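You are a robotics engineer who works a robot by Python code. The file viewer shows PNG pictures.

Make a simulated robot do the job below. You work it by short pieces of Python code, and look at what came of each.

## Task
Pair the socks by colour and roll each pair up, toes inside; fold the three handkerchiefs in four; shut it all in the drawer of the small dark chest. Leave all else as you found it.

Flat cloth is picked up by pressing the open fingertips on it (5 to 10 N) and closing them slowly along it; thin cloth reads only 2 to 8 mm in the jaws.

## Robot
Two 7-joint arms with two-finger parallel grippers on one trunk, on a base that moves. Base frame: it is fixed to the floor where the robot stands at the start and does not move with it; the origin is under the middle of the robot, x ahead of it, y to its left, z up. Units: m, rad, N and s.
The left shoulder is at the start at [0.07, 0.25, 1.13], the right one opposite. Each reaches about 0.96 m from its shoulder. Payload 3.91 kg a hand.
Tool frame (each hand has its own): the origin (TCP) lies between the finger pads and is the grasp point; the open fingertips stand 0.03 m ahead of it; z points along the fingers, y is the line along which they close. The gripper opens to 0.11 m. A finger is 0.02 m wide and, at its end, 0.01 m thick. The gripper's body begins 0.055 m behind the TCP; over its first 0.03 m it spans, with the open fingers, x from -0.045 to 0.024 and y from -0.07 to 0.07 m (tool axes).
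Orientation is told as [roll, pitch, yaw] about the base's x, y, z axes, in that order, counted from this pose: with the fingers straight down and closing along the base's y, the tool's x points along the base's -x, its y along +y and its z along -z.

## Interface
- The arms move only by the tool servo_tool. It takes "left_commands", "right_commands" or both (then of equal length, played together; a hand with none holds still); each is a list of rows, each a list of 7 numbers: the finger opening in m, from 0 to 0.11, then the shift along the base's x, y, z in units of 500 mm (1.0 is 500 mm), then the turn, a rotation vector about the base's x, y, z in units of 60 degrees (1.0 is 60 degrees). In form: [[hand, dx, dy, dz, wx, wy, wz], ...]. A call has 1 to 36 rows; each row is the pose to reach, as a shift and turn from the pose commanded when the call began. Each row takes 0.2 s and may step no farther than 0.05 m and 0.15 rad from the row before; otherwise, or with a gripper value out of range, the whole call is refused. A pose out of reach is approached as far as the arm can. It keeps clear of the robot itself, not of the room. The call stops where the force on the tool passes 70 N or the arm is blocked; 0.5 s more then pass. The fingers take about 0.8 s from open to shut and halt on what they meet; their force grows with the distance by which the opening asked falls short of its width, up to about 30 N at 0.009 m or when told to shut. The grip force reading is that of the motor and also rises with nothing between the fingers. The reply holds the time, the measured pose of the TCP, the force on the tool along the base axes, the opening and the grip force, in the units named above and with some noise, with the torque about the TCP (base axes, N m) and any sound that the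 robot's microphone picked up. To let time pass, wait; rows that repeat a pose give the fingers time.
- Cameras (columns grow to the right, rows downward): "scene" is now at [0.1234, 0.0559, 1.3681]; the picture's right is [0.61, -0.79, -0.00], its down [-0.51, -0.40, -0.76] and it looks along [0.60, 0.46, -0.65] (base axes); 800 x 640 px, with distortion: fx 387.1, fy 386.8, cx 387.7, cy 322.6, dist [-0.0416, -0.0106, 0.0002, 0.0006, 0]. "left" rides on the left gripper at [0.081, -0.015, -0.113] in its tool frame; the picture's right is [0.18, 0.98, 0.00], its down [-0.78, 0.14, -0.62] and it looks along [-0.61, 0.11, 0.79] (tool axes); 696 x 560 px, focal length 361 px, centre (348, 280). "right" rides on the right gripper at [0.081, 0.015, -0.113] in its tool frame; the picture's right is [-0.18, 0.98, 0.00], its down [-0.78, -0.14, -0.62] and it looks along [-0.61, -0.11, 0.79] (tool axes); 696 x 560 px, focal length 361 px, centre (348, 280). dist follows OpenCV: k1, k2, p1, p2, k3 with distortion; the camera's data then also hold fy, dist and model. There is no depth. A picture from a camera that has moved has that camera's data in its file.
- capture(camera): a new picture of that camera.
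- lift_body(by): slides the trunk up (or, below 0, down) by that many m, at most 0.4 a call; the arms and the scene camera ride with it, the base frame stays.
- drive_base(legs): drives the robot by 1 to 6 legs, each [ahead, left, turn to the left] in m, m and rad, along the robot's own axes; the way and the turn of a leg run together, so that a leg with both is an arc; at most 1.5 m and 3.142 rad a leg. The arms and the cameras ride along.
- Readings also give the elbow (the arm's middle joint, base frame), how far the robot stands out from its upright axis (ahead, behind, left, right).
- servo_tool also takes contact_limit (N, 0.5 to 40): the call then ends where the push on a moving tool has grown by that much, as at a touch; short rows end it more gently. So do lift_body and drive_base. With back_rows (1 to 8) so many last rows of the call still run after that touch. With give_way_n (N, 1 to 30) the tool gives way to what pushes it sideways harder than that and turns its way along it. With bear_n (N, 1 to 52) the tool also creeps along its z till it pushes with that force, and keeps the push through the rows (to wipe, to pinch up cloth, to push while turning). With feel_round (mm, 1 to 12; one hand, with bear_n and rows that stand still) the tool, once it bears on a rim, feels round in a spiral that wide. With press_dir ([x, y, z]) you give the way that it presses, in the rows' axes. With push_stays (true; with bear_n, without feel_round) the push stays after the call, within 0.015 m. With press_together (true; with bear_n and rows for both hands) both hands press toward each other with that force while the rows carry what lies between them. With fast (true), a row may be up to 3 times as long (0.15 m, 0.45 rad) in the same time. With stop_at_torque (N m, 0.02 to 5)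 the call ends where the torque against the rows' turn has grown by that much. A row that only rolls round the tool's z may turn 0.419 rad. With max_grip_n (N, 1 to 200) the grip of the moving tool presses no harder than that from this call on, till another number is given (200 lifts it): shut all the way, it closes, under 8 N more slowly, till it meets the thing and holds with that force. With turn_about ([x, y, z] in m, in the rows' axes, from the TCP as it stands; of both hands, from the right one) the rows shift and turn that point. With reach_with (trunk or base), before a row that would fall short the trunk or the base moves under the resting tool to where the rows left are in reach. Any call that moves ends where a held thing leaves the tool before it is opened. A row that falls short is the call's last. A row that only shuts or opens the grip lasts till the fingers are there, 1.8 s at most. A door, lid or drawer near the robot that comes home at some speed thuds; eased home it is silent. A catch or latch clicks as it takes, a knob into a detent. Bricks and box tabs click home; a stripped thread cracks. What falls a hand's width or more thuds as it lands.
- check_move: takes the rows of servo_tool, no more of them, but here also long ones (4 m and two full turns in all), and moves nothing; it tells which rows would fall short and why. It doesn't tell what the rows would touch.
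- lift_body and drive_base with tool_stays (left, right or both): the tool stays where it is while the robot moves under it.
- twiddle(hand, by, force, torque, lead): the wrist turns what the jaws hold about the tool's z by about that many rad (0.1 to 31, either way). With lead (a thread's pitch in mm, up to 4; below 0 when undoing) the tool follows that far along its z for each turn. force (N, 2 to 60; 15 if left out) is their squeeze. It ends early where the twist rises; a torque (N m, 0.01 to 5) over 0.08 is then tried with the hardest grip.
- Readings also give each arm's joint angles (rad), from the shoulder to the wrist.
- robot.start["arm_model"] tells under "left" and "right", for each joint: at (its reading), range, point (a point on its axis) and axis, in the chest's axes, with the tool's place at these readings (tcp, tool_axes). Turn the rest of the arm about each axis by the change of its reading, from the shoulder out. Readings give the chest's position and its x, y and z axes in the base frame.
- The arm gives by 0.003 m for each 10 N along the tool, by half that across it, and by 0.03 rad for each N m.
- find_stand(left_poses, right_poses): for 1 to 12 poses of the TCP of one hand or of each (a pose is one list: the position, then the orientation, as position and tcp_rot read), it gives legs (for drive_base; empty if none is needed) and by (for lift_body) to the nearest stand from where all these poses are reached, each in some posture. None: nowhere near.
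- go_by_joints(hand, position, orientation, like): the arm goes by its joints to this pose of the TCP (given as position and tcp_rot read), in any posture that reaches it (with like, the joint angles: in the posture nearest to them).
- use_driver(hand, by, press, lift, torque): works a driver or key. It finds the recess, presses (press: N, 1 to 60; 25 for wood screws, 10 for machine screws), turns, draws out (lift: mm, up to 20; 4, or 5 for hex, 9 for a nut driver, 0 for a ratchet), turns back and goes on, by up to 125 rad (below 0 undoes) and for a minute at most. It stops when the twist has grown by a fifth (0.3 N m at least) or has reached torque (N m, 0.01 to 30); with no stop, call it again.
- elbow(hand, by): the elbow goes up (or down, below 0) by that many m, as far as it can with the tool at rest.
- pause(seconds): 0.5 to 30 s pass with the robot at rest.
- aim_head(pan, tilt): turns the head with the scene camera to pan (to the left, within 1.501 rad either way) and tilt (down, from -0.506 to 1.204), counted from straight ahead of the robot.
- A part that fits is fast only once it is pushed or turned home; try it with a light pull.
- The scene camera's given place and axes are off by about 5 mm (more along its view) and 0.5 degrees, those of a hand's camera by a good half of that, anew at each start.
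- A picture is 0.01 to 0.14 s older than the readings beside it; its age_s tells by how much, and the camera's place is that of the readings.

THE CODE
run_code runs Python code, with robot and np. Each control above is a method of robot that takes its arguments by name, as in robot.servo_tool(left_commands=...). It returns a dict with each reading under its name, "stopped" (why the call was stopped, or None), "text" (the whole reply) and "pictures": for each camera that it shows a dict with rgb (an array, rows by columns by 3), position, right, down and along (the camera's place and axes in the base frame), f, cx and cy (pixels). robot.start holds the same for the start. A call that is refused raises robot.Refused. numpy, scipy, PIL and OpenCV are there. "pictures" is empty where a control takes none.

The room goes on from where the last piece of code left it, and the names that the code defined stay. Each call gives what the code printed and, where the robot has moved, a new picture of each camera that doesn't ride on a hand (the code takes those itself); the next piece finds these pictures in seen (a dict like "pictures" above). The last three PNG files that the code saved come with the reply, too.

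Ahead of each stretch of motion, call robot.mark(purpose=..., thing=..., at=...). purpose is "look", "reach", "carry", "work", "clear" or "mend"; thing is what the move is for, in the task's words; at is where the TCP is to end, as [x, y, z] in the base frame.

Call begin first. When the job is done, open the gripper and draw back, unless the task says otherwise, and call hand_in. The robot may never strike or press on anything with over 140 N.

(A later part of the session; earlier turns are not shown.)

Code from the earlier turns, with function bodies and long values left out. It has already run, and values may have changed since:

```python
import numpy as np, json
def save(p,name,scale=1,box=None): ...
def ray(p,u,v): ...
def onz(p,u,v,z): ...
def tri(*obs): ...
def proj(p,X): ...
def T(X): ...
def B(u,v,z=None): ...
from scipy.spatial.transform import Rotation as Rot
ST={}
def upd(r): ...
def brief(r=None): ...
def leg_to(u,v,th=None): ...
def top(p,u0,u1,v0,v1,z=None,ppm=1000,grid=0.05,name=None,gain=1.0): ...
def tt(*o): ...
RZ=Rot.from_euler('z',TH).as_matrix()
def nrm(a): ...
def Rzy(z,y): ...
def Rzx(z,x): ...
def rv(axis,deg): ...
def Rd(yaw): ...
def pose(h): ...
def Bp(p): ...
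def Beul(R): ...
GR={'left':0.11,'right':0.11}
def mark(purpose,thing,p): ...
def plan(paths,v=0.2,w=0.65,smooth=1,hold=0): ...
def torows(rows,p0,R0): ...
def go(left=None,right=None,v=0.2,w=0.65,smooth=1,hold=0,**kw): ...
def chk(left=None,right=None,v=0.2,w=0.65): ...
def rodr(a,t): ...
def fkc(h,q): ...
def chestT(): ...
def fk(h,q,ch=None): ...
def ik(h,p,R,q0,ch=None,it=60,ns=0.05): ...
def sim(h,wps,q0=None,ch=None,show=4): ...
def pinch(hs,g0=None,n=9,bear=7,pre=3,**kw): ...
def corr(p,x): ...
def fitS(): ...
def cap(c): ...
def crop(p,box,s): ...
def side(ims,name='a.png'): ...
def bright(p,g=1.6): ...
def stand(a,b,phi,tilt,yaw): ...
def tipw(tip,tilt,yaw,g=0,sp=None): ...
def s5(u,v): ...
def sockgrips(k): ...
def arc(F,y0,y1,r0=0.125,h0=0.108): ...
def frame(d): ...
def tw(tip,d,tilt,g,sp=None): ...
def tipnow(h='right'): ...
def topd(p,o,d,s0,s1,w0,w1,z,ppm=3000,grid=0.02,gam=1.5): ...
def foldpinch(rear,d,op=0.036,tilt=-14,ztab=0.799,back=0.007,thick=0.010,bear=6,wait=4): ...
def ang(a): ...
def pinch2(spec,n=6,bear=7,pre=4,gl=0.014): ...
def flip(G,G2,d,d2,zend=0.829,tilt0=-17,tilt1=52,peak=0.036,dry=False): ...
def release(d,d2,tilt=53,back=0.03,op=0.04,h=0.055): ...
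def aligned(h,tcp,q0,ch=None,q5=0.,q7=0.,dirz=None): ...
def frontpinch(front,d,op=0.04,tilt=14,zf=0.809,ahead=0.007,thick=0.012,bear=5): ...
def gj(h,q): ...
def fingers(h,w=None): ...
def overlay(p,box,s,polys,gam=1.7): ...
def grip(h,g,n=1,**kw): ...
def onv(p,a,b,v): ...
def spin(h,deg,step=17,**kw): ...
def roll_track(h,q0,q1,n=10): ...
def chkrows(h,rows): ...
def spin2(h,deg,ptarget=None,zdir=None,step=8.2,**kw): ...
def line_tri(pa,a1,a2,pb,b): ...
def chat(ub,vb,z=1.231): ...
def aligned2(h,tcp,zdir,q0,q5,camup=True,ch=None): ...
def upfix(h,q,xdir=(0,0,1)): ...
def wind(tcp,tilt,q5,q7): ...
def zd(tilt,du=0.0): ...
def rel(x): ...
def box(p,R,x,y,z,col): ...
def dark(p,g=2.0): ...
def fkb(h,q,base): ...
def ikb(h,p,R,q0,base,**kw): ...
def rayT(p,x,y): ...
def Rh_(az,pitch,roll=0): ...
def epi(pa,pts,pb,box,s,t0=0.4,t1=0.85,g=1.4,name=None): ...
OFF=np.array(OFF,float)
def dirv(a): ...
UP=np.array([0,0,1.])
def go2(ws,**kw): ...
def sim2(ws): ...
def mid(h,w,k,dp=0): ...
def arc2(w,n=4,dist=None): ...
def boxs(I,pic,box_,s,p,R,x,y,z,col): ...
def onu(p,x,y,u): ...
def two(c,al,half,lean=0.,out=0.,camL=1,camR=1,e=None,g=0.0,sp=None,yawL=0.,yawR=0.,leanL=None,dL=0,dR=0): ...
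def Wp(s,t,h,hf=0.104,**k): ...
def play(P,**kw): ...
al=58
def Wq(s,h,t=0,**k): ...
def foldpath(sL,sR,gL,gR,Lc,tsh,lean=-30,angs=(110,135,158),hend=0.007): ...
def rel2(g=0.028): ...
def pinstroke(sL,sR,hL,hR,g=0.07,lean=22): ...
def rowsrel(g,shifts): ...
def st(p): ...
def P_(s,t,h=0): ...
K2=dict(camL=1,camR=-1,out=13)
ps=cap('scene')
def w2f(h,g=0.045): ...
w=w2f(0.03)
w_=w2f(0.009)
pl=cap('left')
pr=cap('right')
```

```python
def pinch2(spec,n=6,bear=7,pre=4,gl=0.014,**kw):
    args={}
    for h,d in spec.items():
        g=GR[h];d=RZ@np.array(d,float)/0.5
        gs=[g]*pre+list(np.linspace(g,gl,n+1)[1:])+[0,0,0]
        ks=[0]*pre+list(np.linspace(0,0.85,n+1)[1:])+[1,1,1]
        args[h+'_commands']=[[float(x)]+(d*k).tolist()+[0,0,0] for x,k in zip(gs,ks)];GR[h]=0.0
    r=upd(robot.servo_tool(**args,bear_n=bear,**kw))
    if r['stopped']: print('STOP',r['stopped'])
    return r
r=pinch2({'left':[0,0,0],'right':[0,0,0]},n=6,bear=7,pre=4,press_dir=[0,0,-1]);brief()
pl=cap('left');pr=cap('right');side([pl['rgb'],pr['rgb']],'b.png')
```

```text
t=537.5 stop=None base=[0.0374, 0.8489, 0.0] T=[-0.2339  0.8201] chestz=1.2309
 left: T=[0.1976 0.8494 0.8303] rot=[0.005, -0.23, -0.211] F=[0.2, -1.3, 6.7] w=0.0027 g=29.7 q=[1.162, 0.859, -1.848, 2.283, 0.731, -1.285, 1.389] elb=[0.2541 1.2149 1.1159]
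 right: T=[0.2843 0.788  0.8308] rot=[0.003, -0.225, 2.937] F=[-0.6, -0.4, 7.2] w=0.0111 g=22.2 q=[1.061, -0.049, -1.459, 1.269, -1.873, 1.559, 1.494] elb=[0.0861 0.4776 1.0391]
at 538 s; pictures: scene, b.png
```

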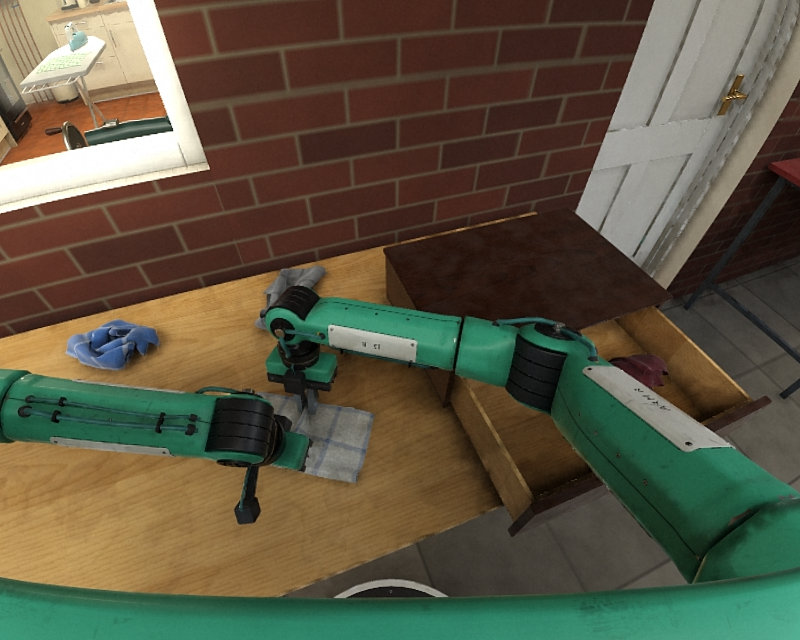

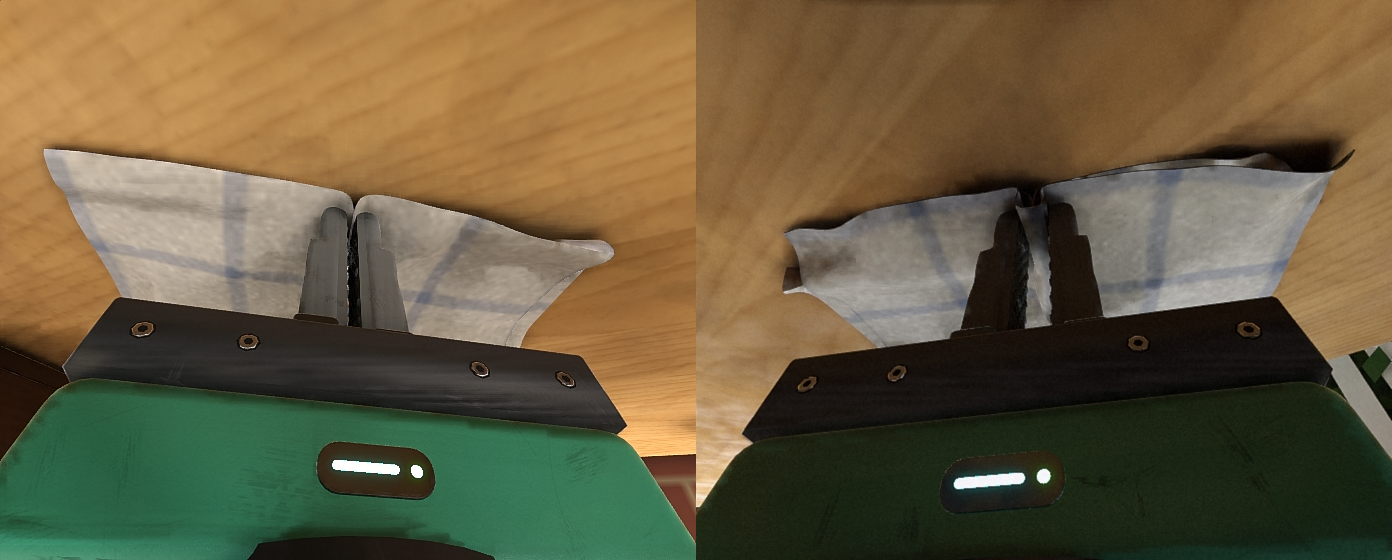

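```python
mark('work','white handkerchief',pose('right')[0]+0.14*UP)
r=go(left=[(pose('left')[0]+0.004*UP,None,0.0,0.01)],right=[(pose('right')[0]+0.004*UP,None,0.0,0.01)],smooth=0,hold=1,max_grip_n=26);print(ST['left_width'],ST['left_gripper_force'],ST['right_width'],ST['right_gripper_force'])
if ST['right_width']<0.006:
    r=go2([two(P_(0.0665,-0.0205,0.14),al+90,0.0495,**K2)],v=0.12)
brief()
ps=cap('scene');pl=cap('left');pr=cap('right');side([pl['rgb'],pr['rgb']],'b.png')
```

```text
0.0027 30.2 0.0111 21.4
t=538.2 stop=None base=[0.0374, 0.8489, 0.002] T=[-0.2339  0.8201] chestz=1.2305
 left: T=[0.198  0.8496 0.8307] rot=[0.005, -0.229, -0.211] F=[0.4, -0.5, 0.1] w=0.0027 g=30.2 q=[1.164, 0.857, -1.847, 2.285, 0.735, -1.29, 1.391] elb=[0.2541 1.2149 1.1159]
 right: T=[0.2841 0.7882 0.8317] rot=[0.003, -0.227, 2.937] F=[-0.4, -0.2, 0.0] w=0.0111 g=21.4 q=[1.063, -0.047, -1.457, 1.274, -1.871, 1.562, 1.497] elb=[0.0868 0.4764 1.0391]
at 538 s; pictures: scene, b.png
```

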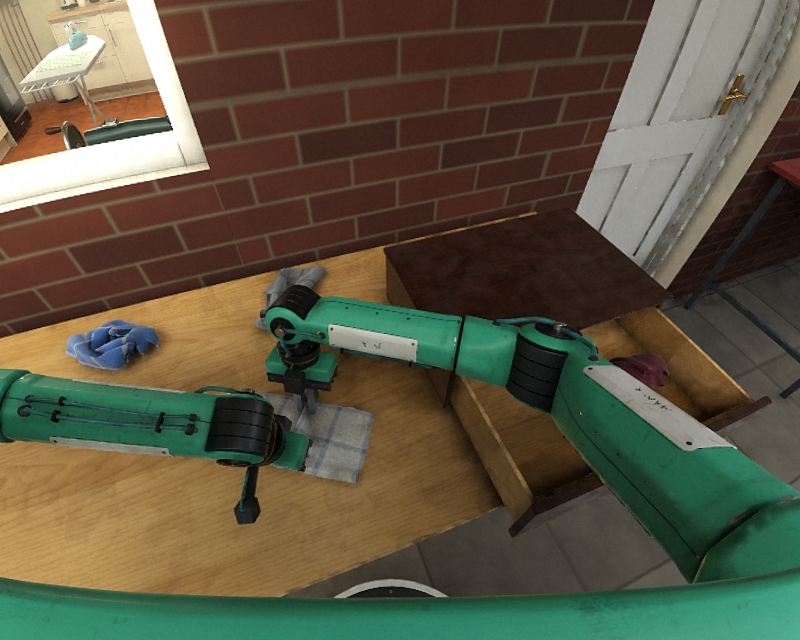

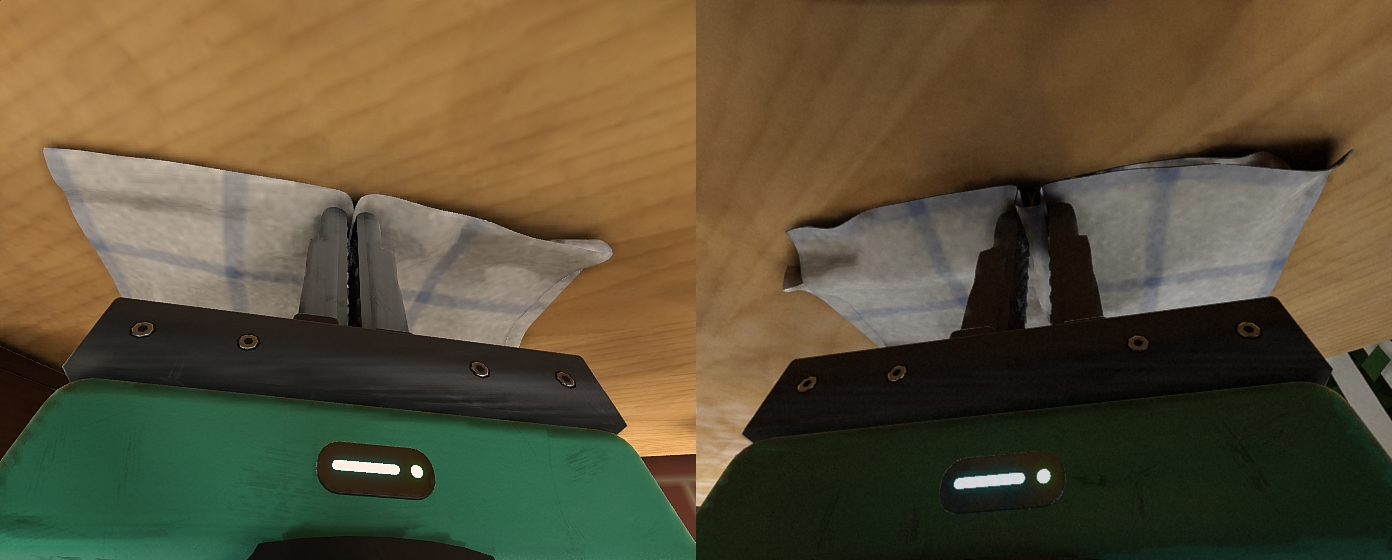

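```python
side([crop({'rgb':np.clip(pr['rgb']*1.8,0,255)},(280,160,400,280),8)],'a.png')
```

```text
at 538 s; pictures: a.png
```

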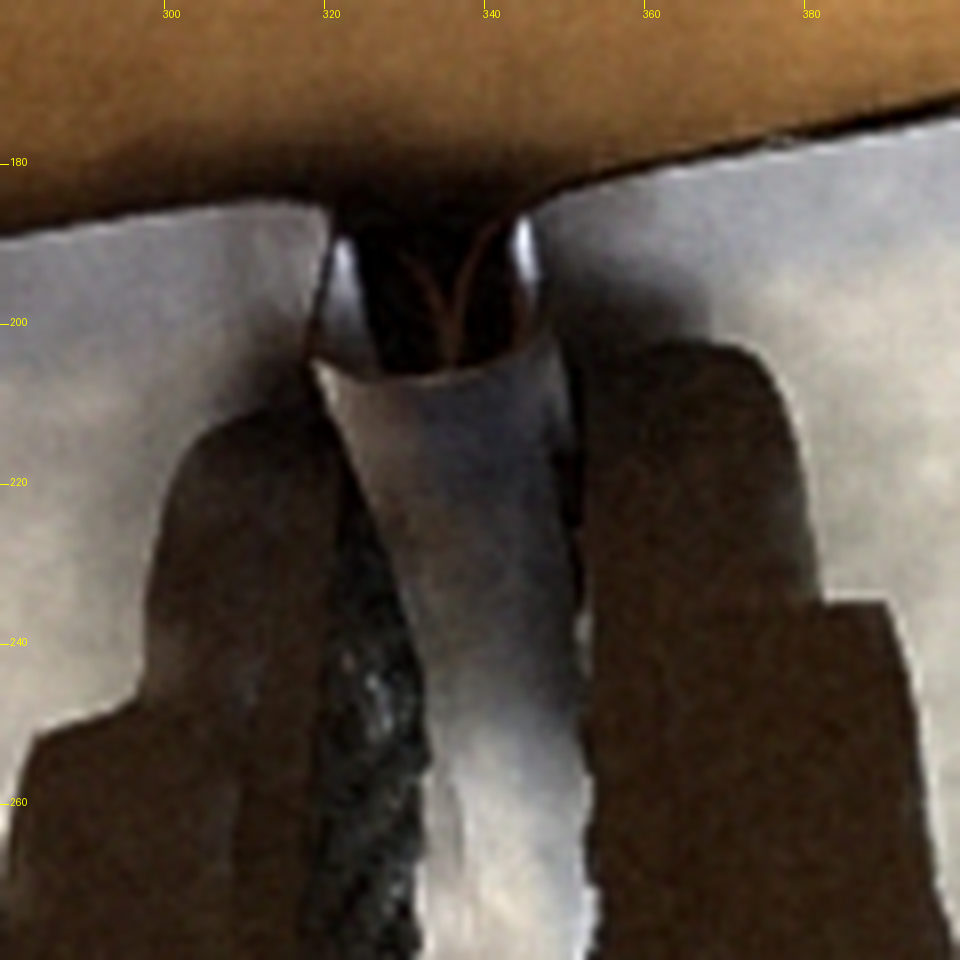

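```python
r=go2([two(P_(0.0665,-0.0205,0.012),al+90,0.0495,**K2)],v=0.02,smooth=0,hold=1,max_grip_n=45);print(ST['left_width'],ST['left_gripper_force'],ST['right_width'],ST['right_gripper_force'])
pr=cap('right');side([crop({'rgb':np.clip(pr['rgb']*1.8,0,255)},(280,160,400,280),6)],'a.png')
```

```text
0.0027 30.4 0.0111 21.5
at 539 s; pictures: scene, a.png
```

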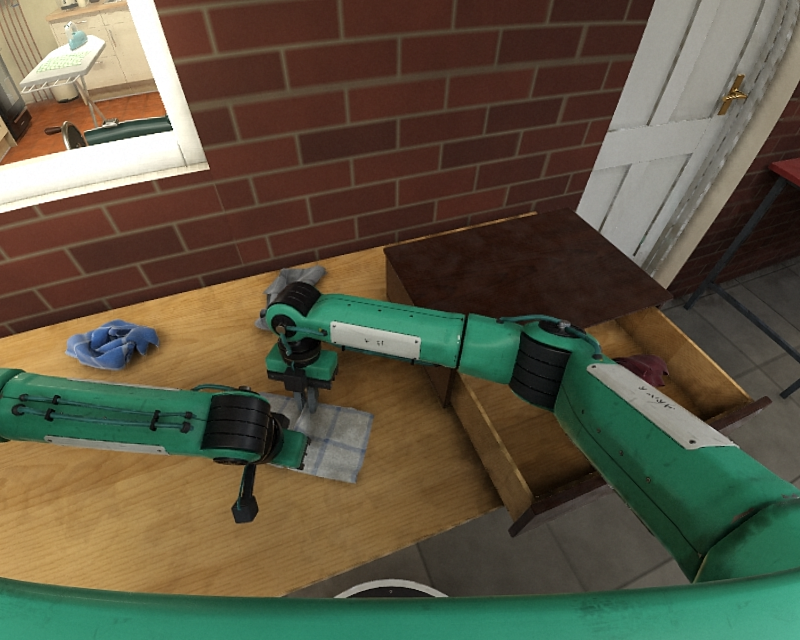

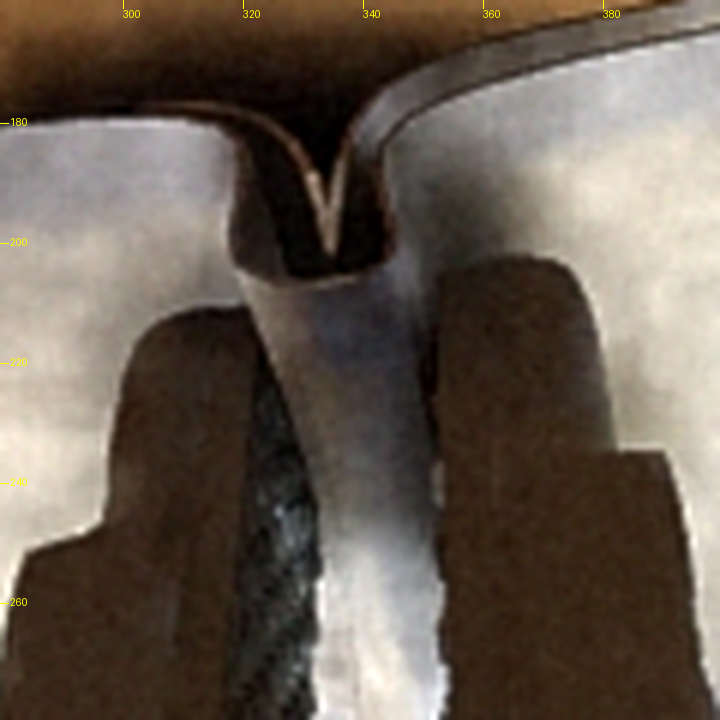

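```python
r=go2([two(P_(0.0665,-0.0205,0.15),al+90,0.0495,**K2)],v=0.1);brief()
ps=cap('scene');pl=cap('left');pr=cap('right');side([pl['rgb'],pr['rgb']],'b.png')
side([crop(ps,(200,300,400,480),5)],'a.png')
```

```text
t=541.5 stop=None base=[0.0374, 0.8489, 0.0] T=[-0.2339  0.8201] chestz=1.2314
 left: T=[0.1991 0.8498 0.9752] rot=[-0.002, -0.22, -0.201] F=[0.2, -0.6, -0.1] w=0.0027 g=30.3 q=[1.412, 0.913, -1.658, 2.459, 1.124, -1.468, 1.375] elb=[0.2647 1.2261 1.1879]
 right: T=[0.2838 0.7878 0.9774] rot=[0.005, -0.227, 2.936] F=[0.2, -0.3, -0.3] w=0.0108 g=21.1 q=[1.234, -0.038, -1.332, 1.422, -1.721, 1.751, 1.628] elb=[0.1117 0.4629 1.1041]
at 543 s; pictures: scene, b.png, a.png
```

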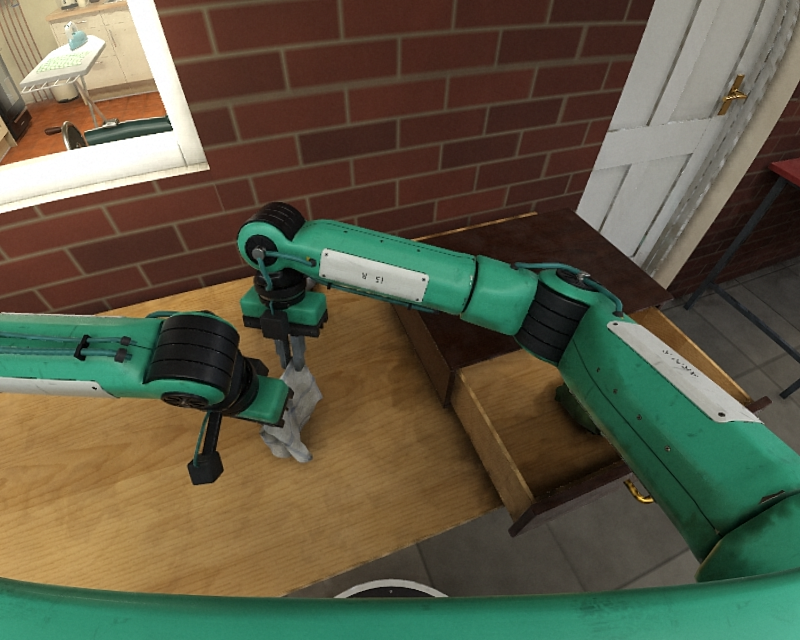

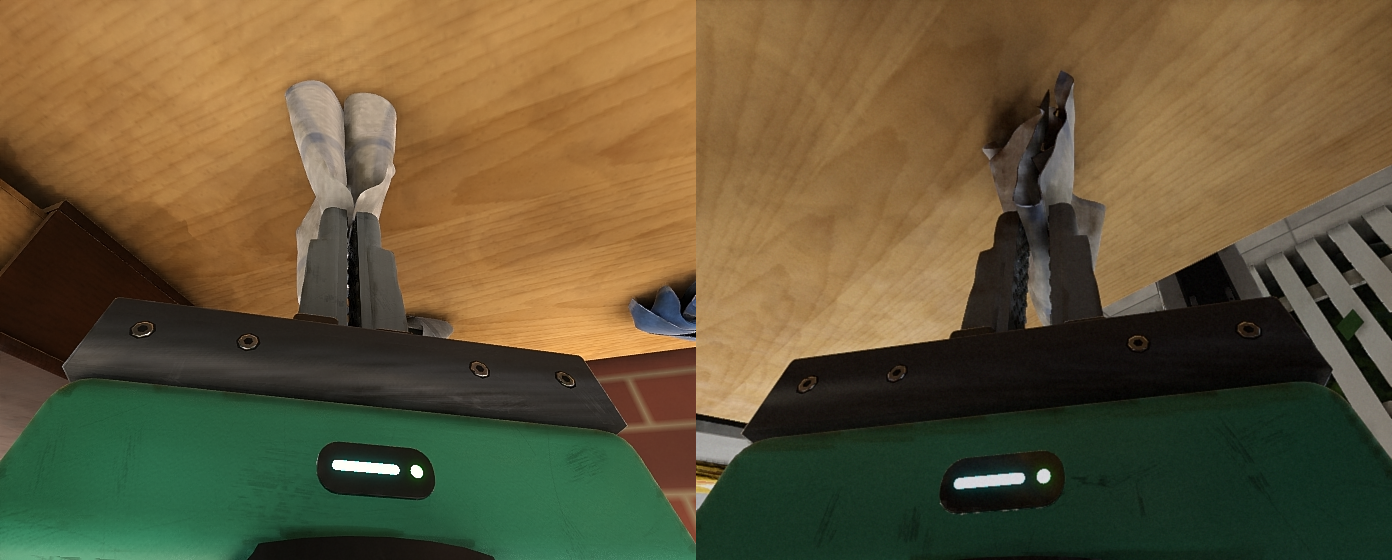

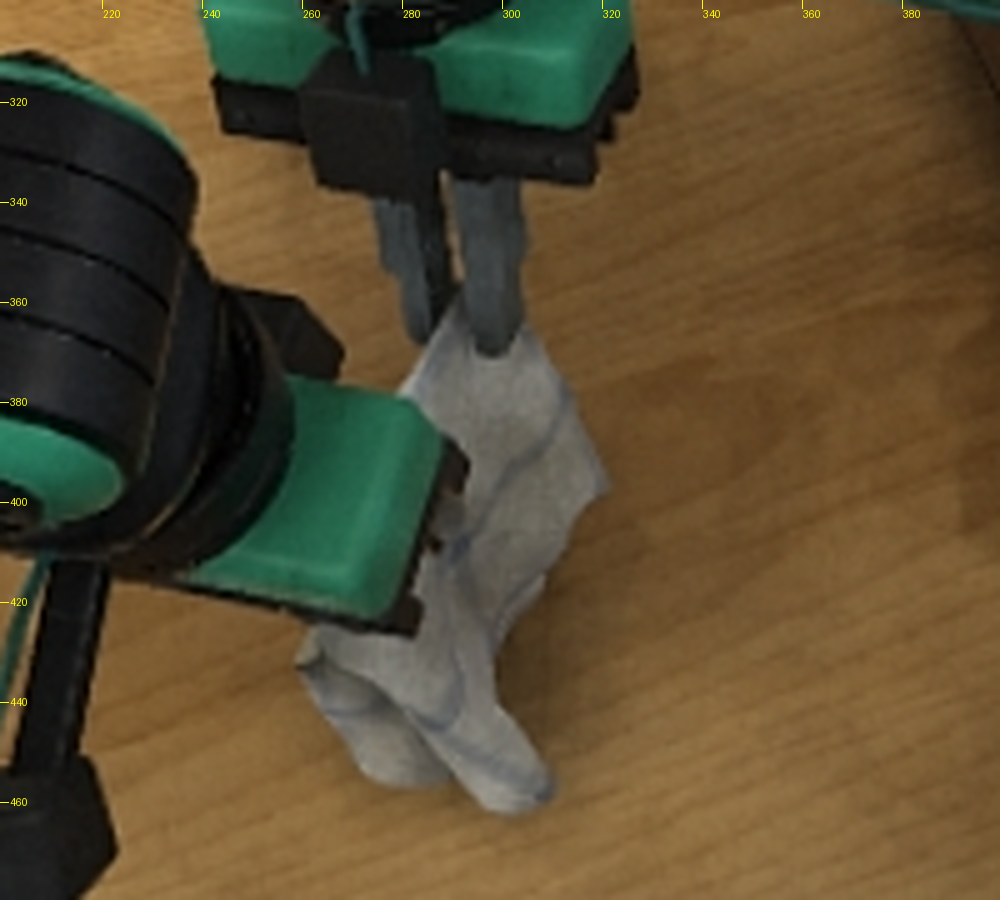

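```python
side([crop({'rgb':np.clip(pr['rgb']*1.9,0,255)},(260,50,440,270),4.5),crop(pl,(260,60,440,280),4.5)],'a.png')
```

```text
at 543 s; pictures: a.png
```

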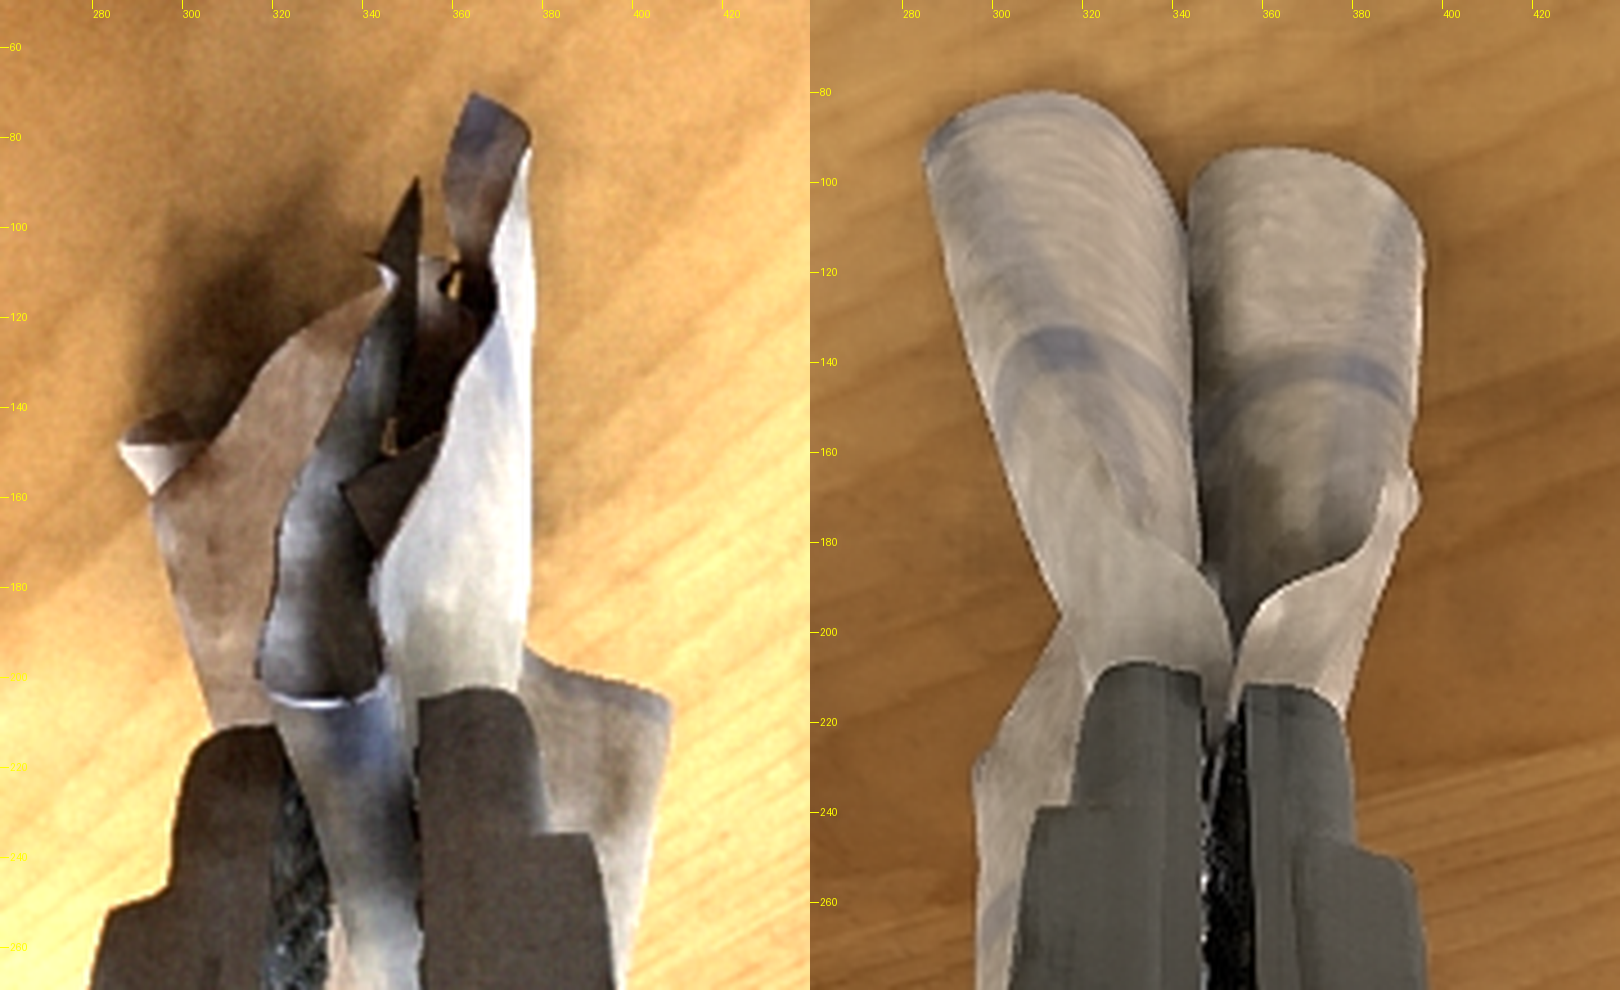

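```python
print('tips',st(tipnow('left')),st(tipnow('right')))
for n,px in[('inner corner',(287,147)),('inner ridge',(336,157)),('outer corner a',(364,71)),('outer corner b',(352,90)),('dogear',(352,107))]:
    print(n)
    for z in(0.80,0.82,0.84,0.86,0.88,0.90):
        X=onz(pr,*px,z);print('   ',st(T(X)),np.round(proj(ps,X)[0]),np.round(proj(pl,X)[0]))
print(tt((ps,306,457),(pl,290,88)),st(tt((ps,306,457),(pl,290,88))[0]))
```

```text
tips [ 0.025  -0.0123  0.1479] [ 0.1164 -0.0202  0.1502]
inner corner
    [0.0781 0.0278 0.002 ] [278. 426.] [391. 165.]
    [0.0892 0.023  0.022 ] [280. 416.] [382. 189.]
    [0.1002 0.0183 0.042 ] [283. 405.] [374. 215.]
    [0.1113 0.0135 0.062 ] [285. 395.] [365. 241.]
    [0.1223 0.0088 0.082 ] [287. 384.] [356. 268.]
    [0.1334 0.004  0.102 ] [290. 373.] [346. 296.]
inner ridge
    [ 0.0614 -0.0092  0.002 ] [294. 438.] [351. 138.]
    [ 0.0737 -0.0112  0.022 ] [295. 427.] [345. 166.]
    [ 0.086  -0.0132  0.042 ] [297. 415.] [338. 194.]
    [ 0.0983 -0.0152  0.062 ] [298. 404.] [331. 223.]
    [ 0.1106 -0.0172  0.082 ] [299. 392.] [325. 252.]
    [ 0.1228 -0.0192  0.102 ] [301. 380.] [317. 283.]
outer corner a
    [ 0.1225 -0.0413  0.002 ] [321. 411.] [304. 194.]
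    [ 0.1303 -0.0409  0.022 ] [321. 402.] [301. 215.]
    [ 0.138  -0.0405  0.042 ] [321. 393.] [298. 237.]
    [ 0.1458 -0.0401  0.062 ] [320. 383.] [294. 259.]
    [ 0.1535 -0.0397  0.082 ] [320. 373.] [291. 283.]
    [ 0.1613 -0.0394  0.102 ] [319. 363.] [288. 308.]
outer corner b
    [ 0.1117 -0.031   0.002 ] [314. 415.] [316. 186.]
    [ 0.1202 -0.0314  0.022 ] [314. 406.] [313. 208.]
    [ 0.1288 -0.0318  0.042 ] [314. 396.] [309. 230.]
    [ 0.1373 -0.0322  0.062 ] [314. 386.] [305. 254.]
    [ 0.1459 -0.0325  0.082 ] [314. 376.] [300. 279.]
    [ 0.1544 -0.0329  0.102 ] [314. 366.] [296. 305.]
dogear
    [ 0.0997 -0.029   0.002 ] [311. 421.] [320. 175.]
    [ 0.1091 -0.0296  0.022 ] [312. 411.] [316. 198.]
    [ 0.1186 -0.0301  0.042 ] [312. 401.] [312. 222.]
    [ 0.128  -0.0306  0.062 ] [312. 391.] [308. 247.]
    [ 0.1375 -0.0311  0.082 ] [312. 380.] [303. 273.]
    [ 0.1469 -0.0317  0.102 ] [312. 369.] [298. 299.]
(array([0.1755, 0.8156, 0.8399]), [0.0013, 0.0013]) [ 0.0165 -0.0538  0.0419]
at 543 s; pictures: none, as the robot has not moved
```

```python
bb=dirv(135);dd=dirv(45);F0=np.array([0.19,0.79,0.798])
def Rtool(b,leanb,cam):   # tool in the vertical plane along b; body leans toward -b by leanb
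    return rv(np.cross(UP,-b),leanb)@Rzx(-UP,cam*b)
wE=two(F0,90,0.0495,**K2)
RS={'left':Rtool(bb,12,1),'right':Rtool(bb,42,-1)}
print({h:np.round(RS[h][:,2],2) for h in RS},{h:np.round(wE[h][1][:,2],2) for h in RS})
def slerp(A,B_,k): return Rot.from_rotvec(k*Rot.from_matrix(B_@A.T).as_rotvec()).as_matrix()@A
def diag(phi,l,de,k,hL=0,hR=0,F=None):
    F=F0 if F is None else F;W={}
    for h,x,y,hh in(('left',0.161,0.004,hL),('right',0.091,-0.066,hR)):
        tip=F+(de+l+(x-l)*np.cos(np.radians(phi)))*dd+((x-l)*np.sin(np.radians(phi))+hh)*UP+y*bb-(OFF if h=='left' else 0)
        R=slerp(RS[h],wE[h][1],k);W[h]=(tip-0.03*R[:,2],R,0.0)
    return W
wT=diag(90,0,0,0,0.03,0.03)
lay=[diag(88,0,0,0,0.004,0.004),diag(75,0.015,0.01,0.12),diag(55,0.04,0.02,0.38,0.002,0.002),diag(38,0.06,0.03,0.62,0.004,0.006),diag(18,0.065,0.04,0.85,0.008,0.009),diag(0,0.065,0.043,1,0.013,0.013)]
sim2(arc2(wT,3)+lay)
```

```text
{'left': array([-0.15,  0.15, -0.98]), 'right': array([-0.47,  0.47, -0.74])} {'left': array([-0.  , -0.22, -0.97]), 'right': array([ 0.  ,  0.22, -0.97])}
left
   [0.197 0.833 0.99 ] q [ 1.47  0.83 -1.64  2.36  1.34 -1.51  1.26] err 0.000 0.00 elb [0.28 1.2  1.2 ]
   [0.199 0.813 1.005] q [ 1.52  0.74 -1.63  2.25  1.54 -1.56  1.16] err 0.000 0.00 elb [0.3  1.16 1.21]
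   [0.202 0.791 1.016] q [ 1.56  0.64 -1.65  2.13  1.7  -1.61  1.05] err 0.000 0.00 elb [0.31 1.12 1.23]
   [0.206 0.795 0.99 ] q [ 1.53  0.65 -1.69  2.12  1.65 -1.57  1.03] err 0.000 0.00 elb [0.31 1.13 1.22]
   [0.246 0.837 0.967] q [ 1.51  0.79 -1.72  2.11  1.56 -1.52  0.79] err 0.000 0.00 elb [0.29 1.18 1.21]
   [0.291 0.887 0.927] q [ 1.44  0.96 -1.74  2.08  1.42 -1.39  0.41] err 0.000 0.00 elb [0.26 1.24 1.2 ]
   [0.318 0.918 0.892] q [ 1.35  1.06 -1.73  2.03  1.35 -1.24  0.08] err 0.000 0.00 elb [0.23 1.28 1.18]
   [0.337 0.94  0.863] q [ 1.27  1.12 -1.71  1.97  1.34 -1.09 -0.22] err 0.000 0.00 elb [0.21 1.3  1.17]
   [0.342 0.947 0.838] q [ 1.21  1.14 -1.7   1.93  1.35 -0.99 -0.4 ] err 0.000 0.00 elb [0.2  1.3  1.16]
right
   [0.276 0.766 0.965] q [ 1.23  0.04 -1.36  1.39 -1.55  1.68  1.62] err 0.000 0.00 elb [0.1  0.43 1.1 ]
   [0.265 0.747 0.952] q [ 1.2   0.11 -1.37  1.39 -1.4   1.62  1.62] err 0.000 0.00 elb [0.09 0.41 1.09]
   [0.251 0.729 0.941] q [ 1.16  0.18 -1.38  1.39 -1.25  1.58  1.61] err 0.000 0.00 elb [0.07 0.38 1.08]
   [0.253 0.731 0.915] q [ 1.15  0.17 -1.42  1.35 -1.26  1.55  1.57] err 0.000 0.00 elb [0.07 0.39 1.07]
   [0.281 0.761 0.895] q [ 1.17  0.08 -1.47  1.24 -1.29  1.47  1.62] err 0.000 0.00 elb [0.09 0.42 1.08]
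   [0.308 0.793 0.867] q [ 1.19 -0.   -1.55  1.17 -1.4   1.33  1.83] err 0.000 0.00 elb [0.1  0.45 1.08]
   [0.322 0.813 0.85 ] q [ 1.21 -0.05 -1.61  1.16 -1.51  1.23  2.08] err 0.000 0.00 elb [0.11 0.47 1.09]
   [0.33  0.826 0.844] q [ 1.24 -0.1  -1.67  1.17 -1.62  1.18  2.35] err 0.000 0.00 elb [0.12 0.49 1.1 ]
   [0.331 0.831 0.84 ] q [ 1.25 -0.12 -1.71  1.19 -1.7   1.18  2.53] err 0.000 0.00 elb [0.12 0.49 1.11]
at 543 s; pictures: none, as the robot has not moved
```

```python
mark('mend','white handkerchief',wT['right'][0])
r=go2(arc2(wT,3),v=0.1,w=0.4);brief()
ps=cap('scene');pl=cap('left');pr=cap('right');side([pl['rgb'],pr['rgb']],'b.png')
side([crop({'rgb':np.clip(pr['rgb']*1.5,0,255)},(250,20,450,270),3.6),crop(pl,(250,20,450,270),3.6)],'a.png')
```

```text
t=545.0 stop=None base=[0.0374, 0.8489, 0.002] T=[-0.2339  0.8201] chestz=1.2306
 left: T=[0.2016 0.7915 1.0159] rot=[0.002, 0.208, -0.438] F=[1.1, -0.6, -1.0] w=0.0027 g=30.4 q=[1.527, 0.642, -1.599, 2.138, 1.688, -1.648, 1.065] elb=[0.3073 1.125  1.216 ]
 right: T=[0.2506 0.7288 0.9407] rot=[-0.002, -0.731, 2.709] F=[-0.4, -0.2, 1.0] w=0.0108 g=21.1 q=[1.012, 0.141, -1.154, 1.407, -1.44, 1.742, 1.658] elb=[0.0538 0.4064 1.0272]
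at 546 s; pictures: scene, b.png, a.png
```

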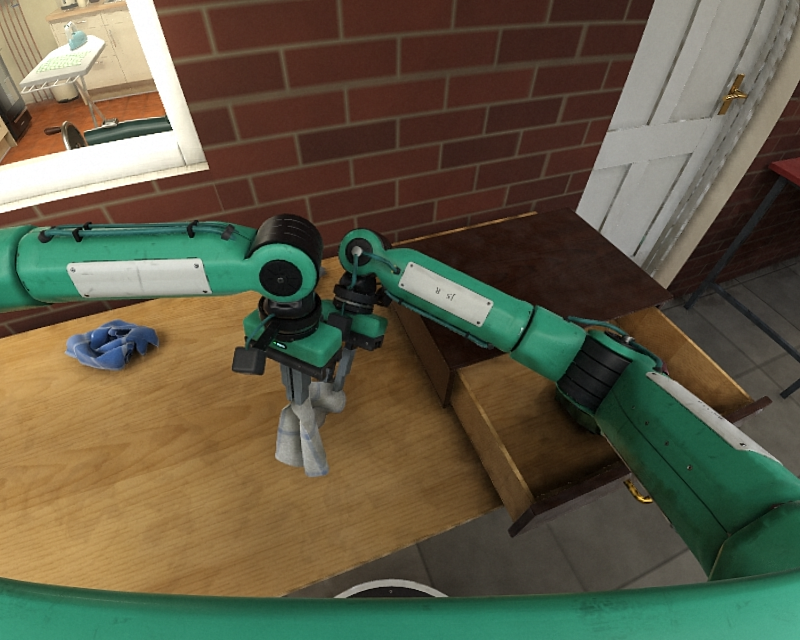

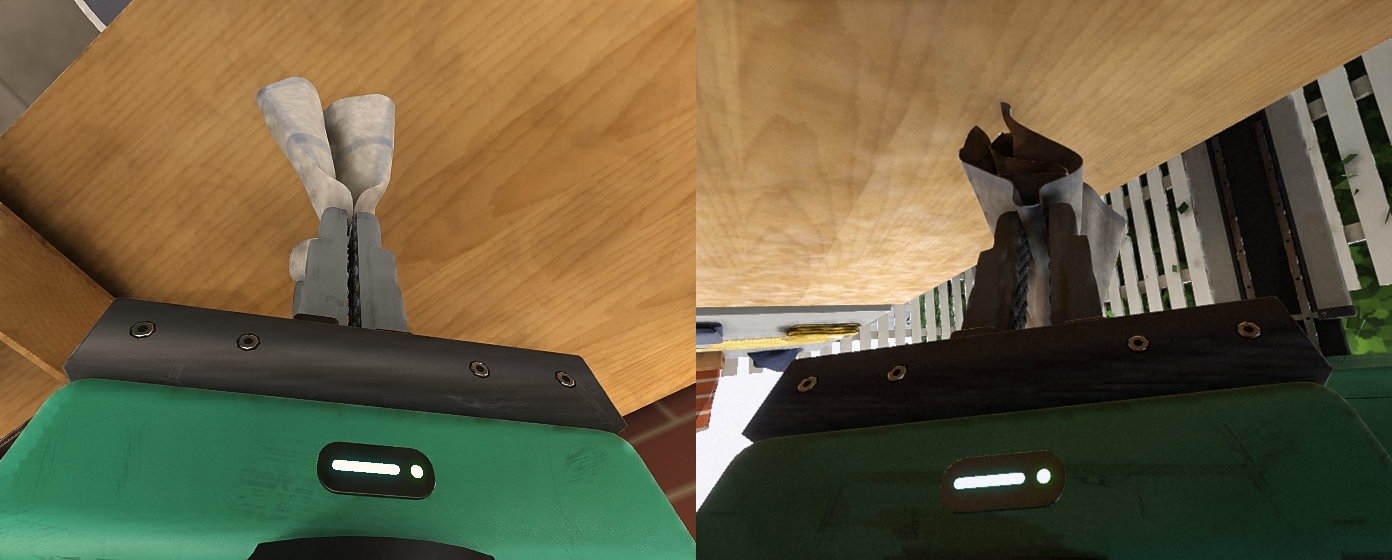

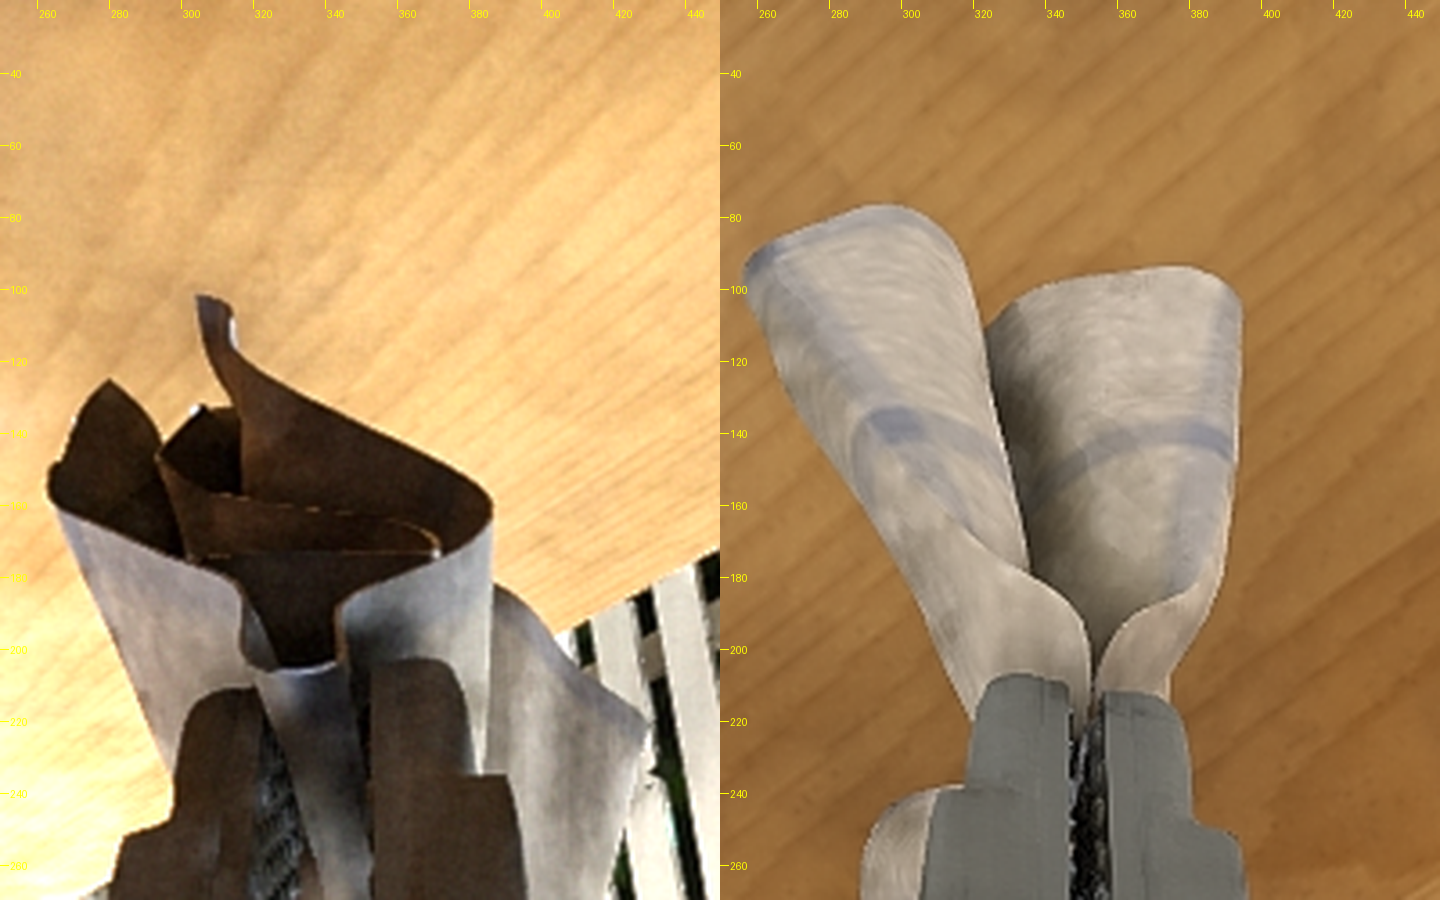

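```python
RLp=Rtool(dirv(180),12,1);tipL=np.array([0.28,0.89,1.005])
p,R=pose('right');Rr_=Rh_(55,30,0);tgt=np.array([0.24,0.855,0.905])
Lw=[(None,None,0.0),(None,None,0.0),(tipL-0.03*RLp[:,2]+np.array([-0.04,-0.03,0.0]),slerp(pose('left')[1],RLp,0.6),0.0),(tipL-0.03*RLp[:,2],RLp,0.0)]
Rw=[(p,R,0.03),(p-0.05*R[:,2],R,0.035),(np.array([0.21,0.70,0.98]),slerp(R,Rr_,0.55),0.045),(tgt-0.09*Rr_[:,2],Rr_,0.05)]
sim('left',Lw);sim('right',Rw)
```

```text
   [0.198 0.791 1.018] q [ 1.54  0.64 -1.62  2.14  1.69 -1.63  1.06] err 0.000 0.00 elb [0.31 1.12 1.22]
   [0.198 0.791 1.018] q [ 1.56  0.64 -1.63  2.14  1.7  -1.62  1.06] err 0.000 0.00 elb [0.31 1.12 1.23]
   [0.246 0.86  1.034] q [ 1.61  0.89 -1.65  2.14  1.77 -1.58  1.27] err 0.000 0.00 elb [0.27 1.22 1.24]
   [0.286 0.89  1.034] q [ 1.62  1.   -1.66  2.07  1.78 -1.55  1.41] err 0.000 0.00 elb [0.25 1.25 1.24]
   [0.251 0.729 0.941] q [ 1.04  0.15 -1.2   1.39 -1.4   1.71  1.65] err 0.000 0.00 elb [0.06 0.4  1.04]
   [0.274 0.705 0.978] q [ 1.16  0.17 -1.24  1.34 -1.29  1.72  1.61] err 0.000 0.00 elb [0.07 0.39 1.08]
   [0.21 0.7  0.98] q [ 1.24  0.48 -1.44  2.03 -1.84  1.17  1.03] err 0.000 0.00 elb [0.01 0.28 1.11]
   [0.195 0.791 0.95 ] q [ 0.98  0.45 -1.53  2.12 -2.59  0.68  0.52] err 0.000 0.00 elb [-0.02  0.31  1.02]
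at 546 s; pictures: none, as the robot has not moved
```

```python
Rw[-1]=(tgt-0.11*Rr_[:,2],Rr_,0.05)
mark('mend','white handkerchief',tgt)
r=go(left=Lw,right=Rw,v=0.15);brief()
ps=cap('scene');pl=cap('left');pr=cap('right');side([pl['rgb'],pr['rgb']],'b.png')
side([crop(ps,(140,280,340,460),5)],'a.png')
```

```text
t=550.7 stop=None base=[0.0375, 0.8489, 0.002] T=[-0.2338  0.82  ] chestz=1.2305
 left: T=[0.2859 0.8915 1.034 ] rot=[-0.005, 0.208, 0.349] F=[0.2, -0.5, -0.1] w=0.0027 g=30.1 q=[1.55, 1.0, -1.569, 2.077, 1.756, -1.588, 1.429] elb=[0.2497 1.2552 1.2261]
 right: T=[0.1857 0.7785 0.9611] rot=[-0.004, 1.049, -1.824] F=[-0.5, -0.5, -0.8] w=0.0498 g=0.0 q=[0.871, 0.49, -1.4, 2.178, -2.51, 0.747, 0.372] elb=[-0.0524  0.3037  1.    ]
at 551 s; pictures: scene, b.png, a.png
```

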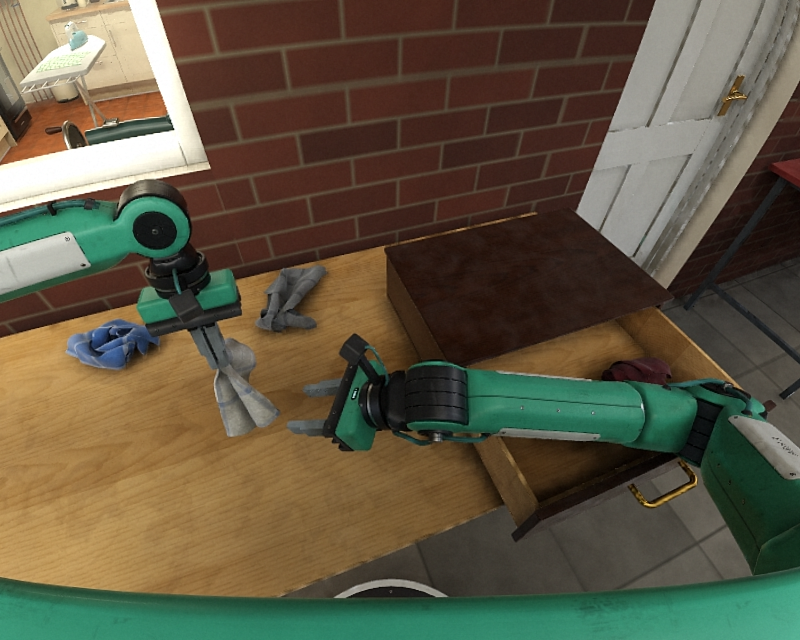

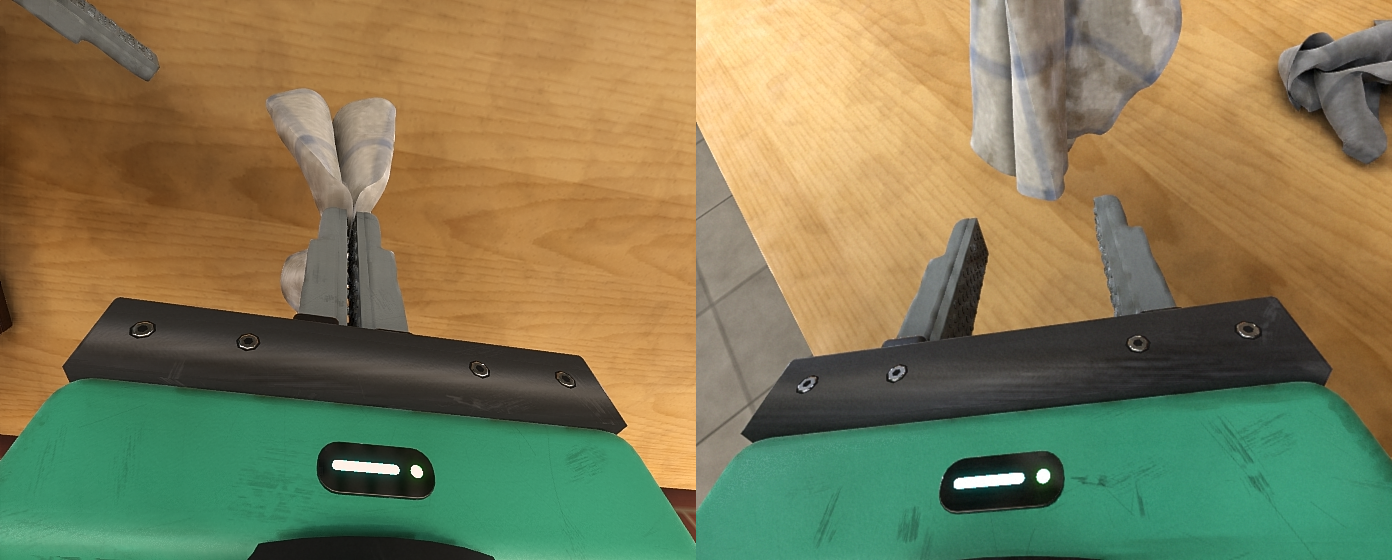

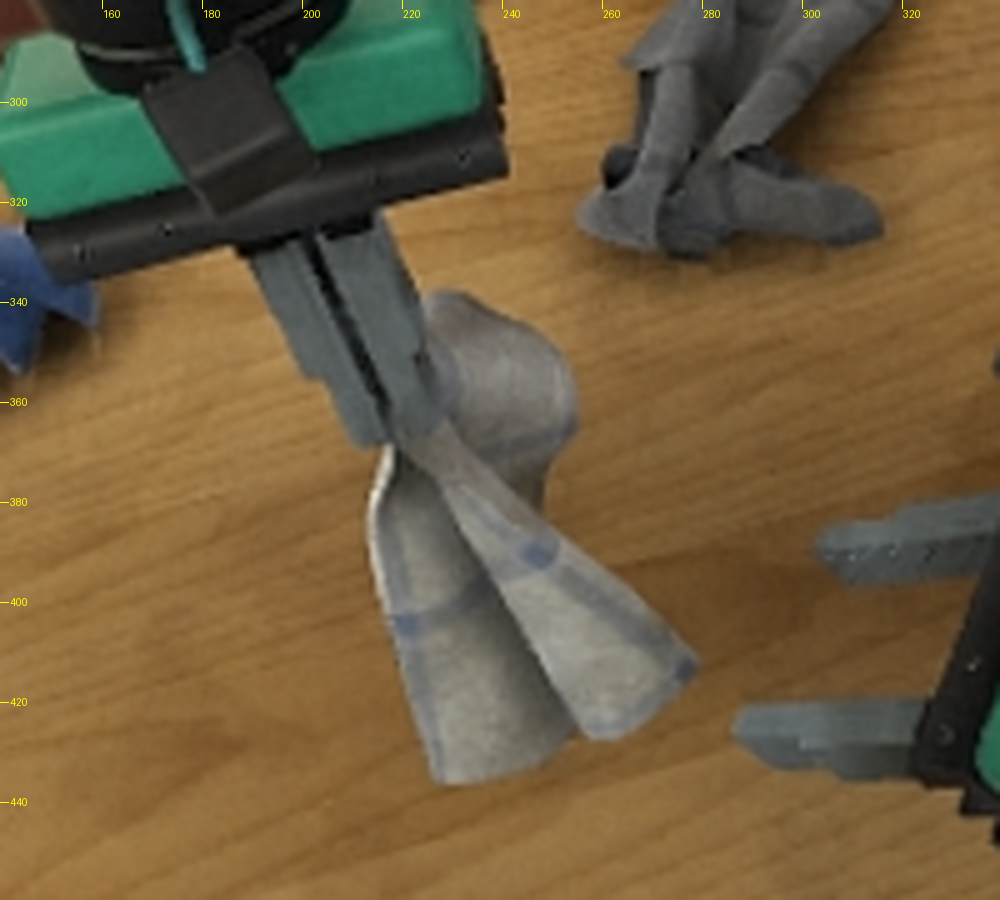

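```python
side([crop(pr,(250,60,430,240),4),crop(pl,(240,60,420,240),4)],'a.png')
print(tt((ps,277,413),(pr,355,196)),tt((pl,270,98),(pr,355,196)),tt((ps,277,413),(pl,270,98)))
print('cross',tt((ps,247,390),(pr,325,90)))
print('front',tt((ps,261,427),(pl,308,89)))
print('tube b',tt((ps,228,436),(pl,392,102)))
```

```text
(array([0.232 , 0.8384, 0.9026]), [0.0015, 0.0015]) (array([0.2328, 0.8378, 0.901 ]), [0.0018, 0.0018]) (array([0.234 , 0.8383, 0.9026]), [0.0009, 0.0009])
cross (array([0.248 , 0.867 , 0.9567]), [0.0051, 0.0051])
front (array([0.2236, 0.864 , 0.8965]), [0.0042, 0.0042])
tube b (array([0.223 , 0.9163, 0.8999]), [0.0012, 0.0012])
at 551 s; pictures: a.png
```

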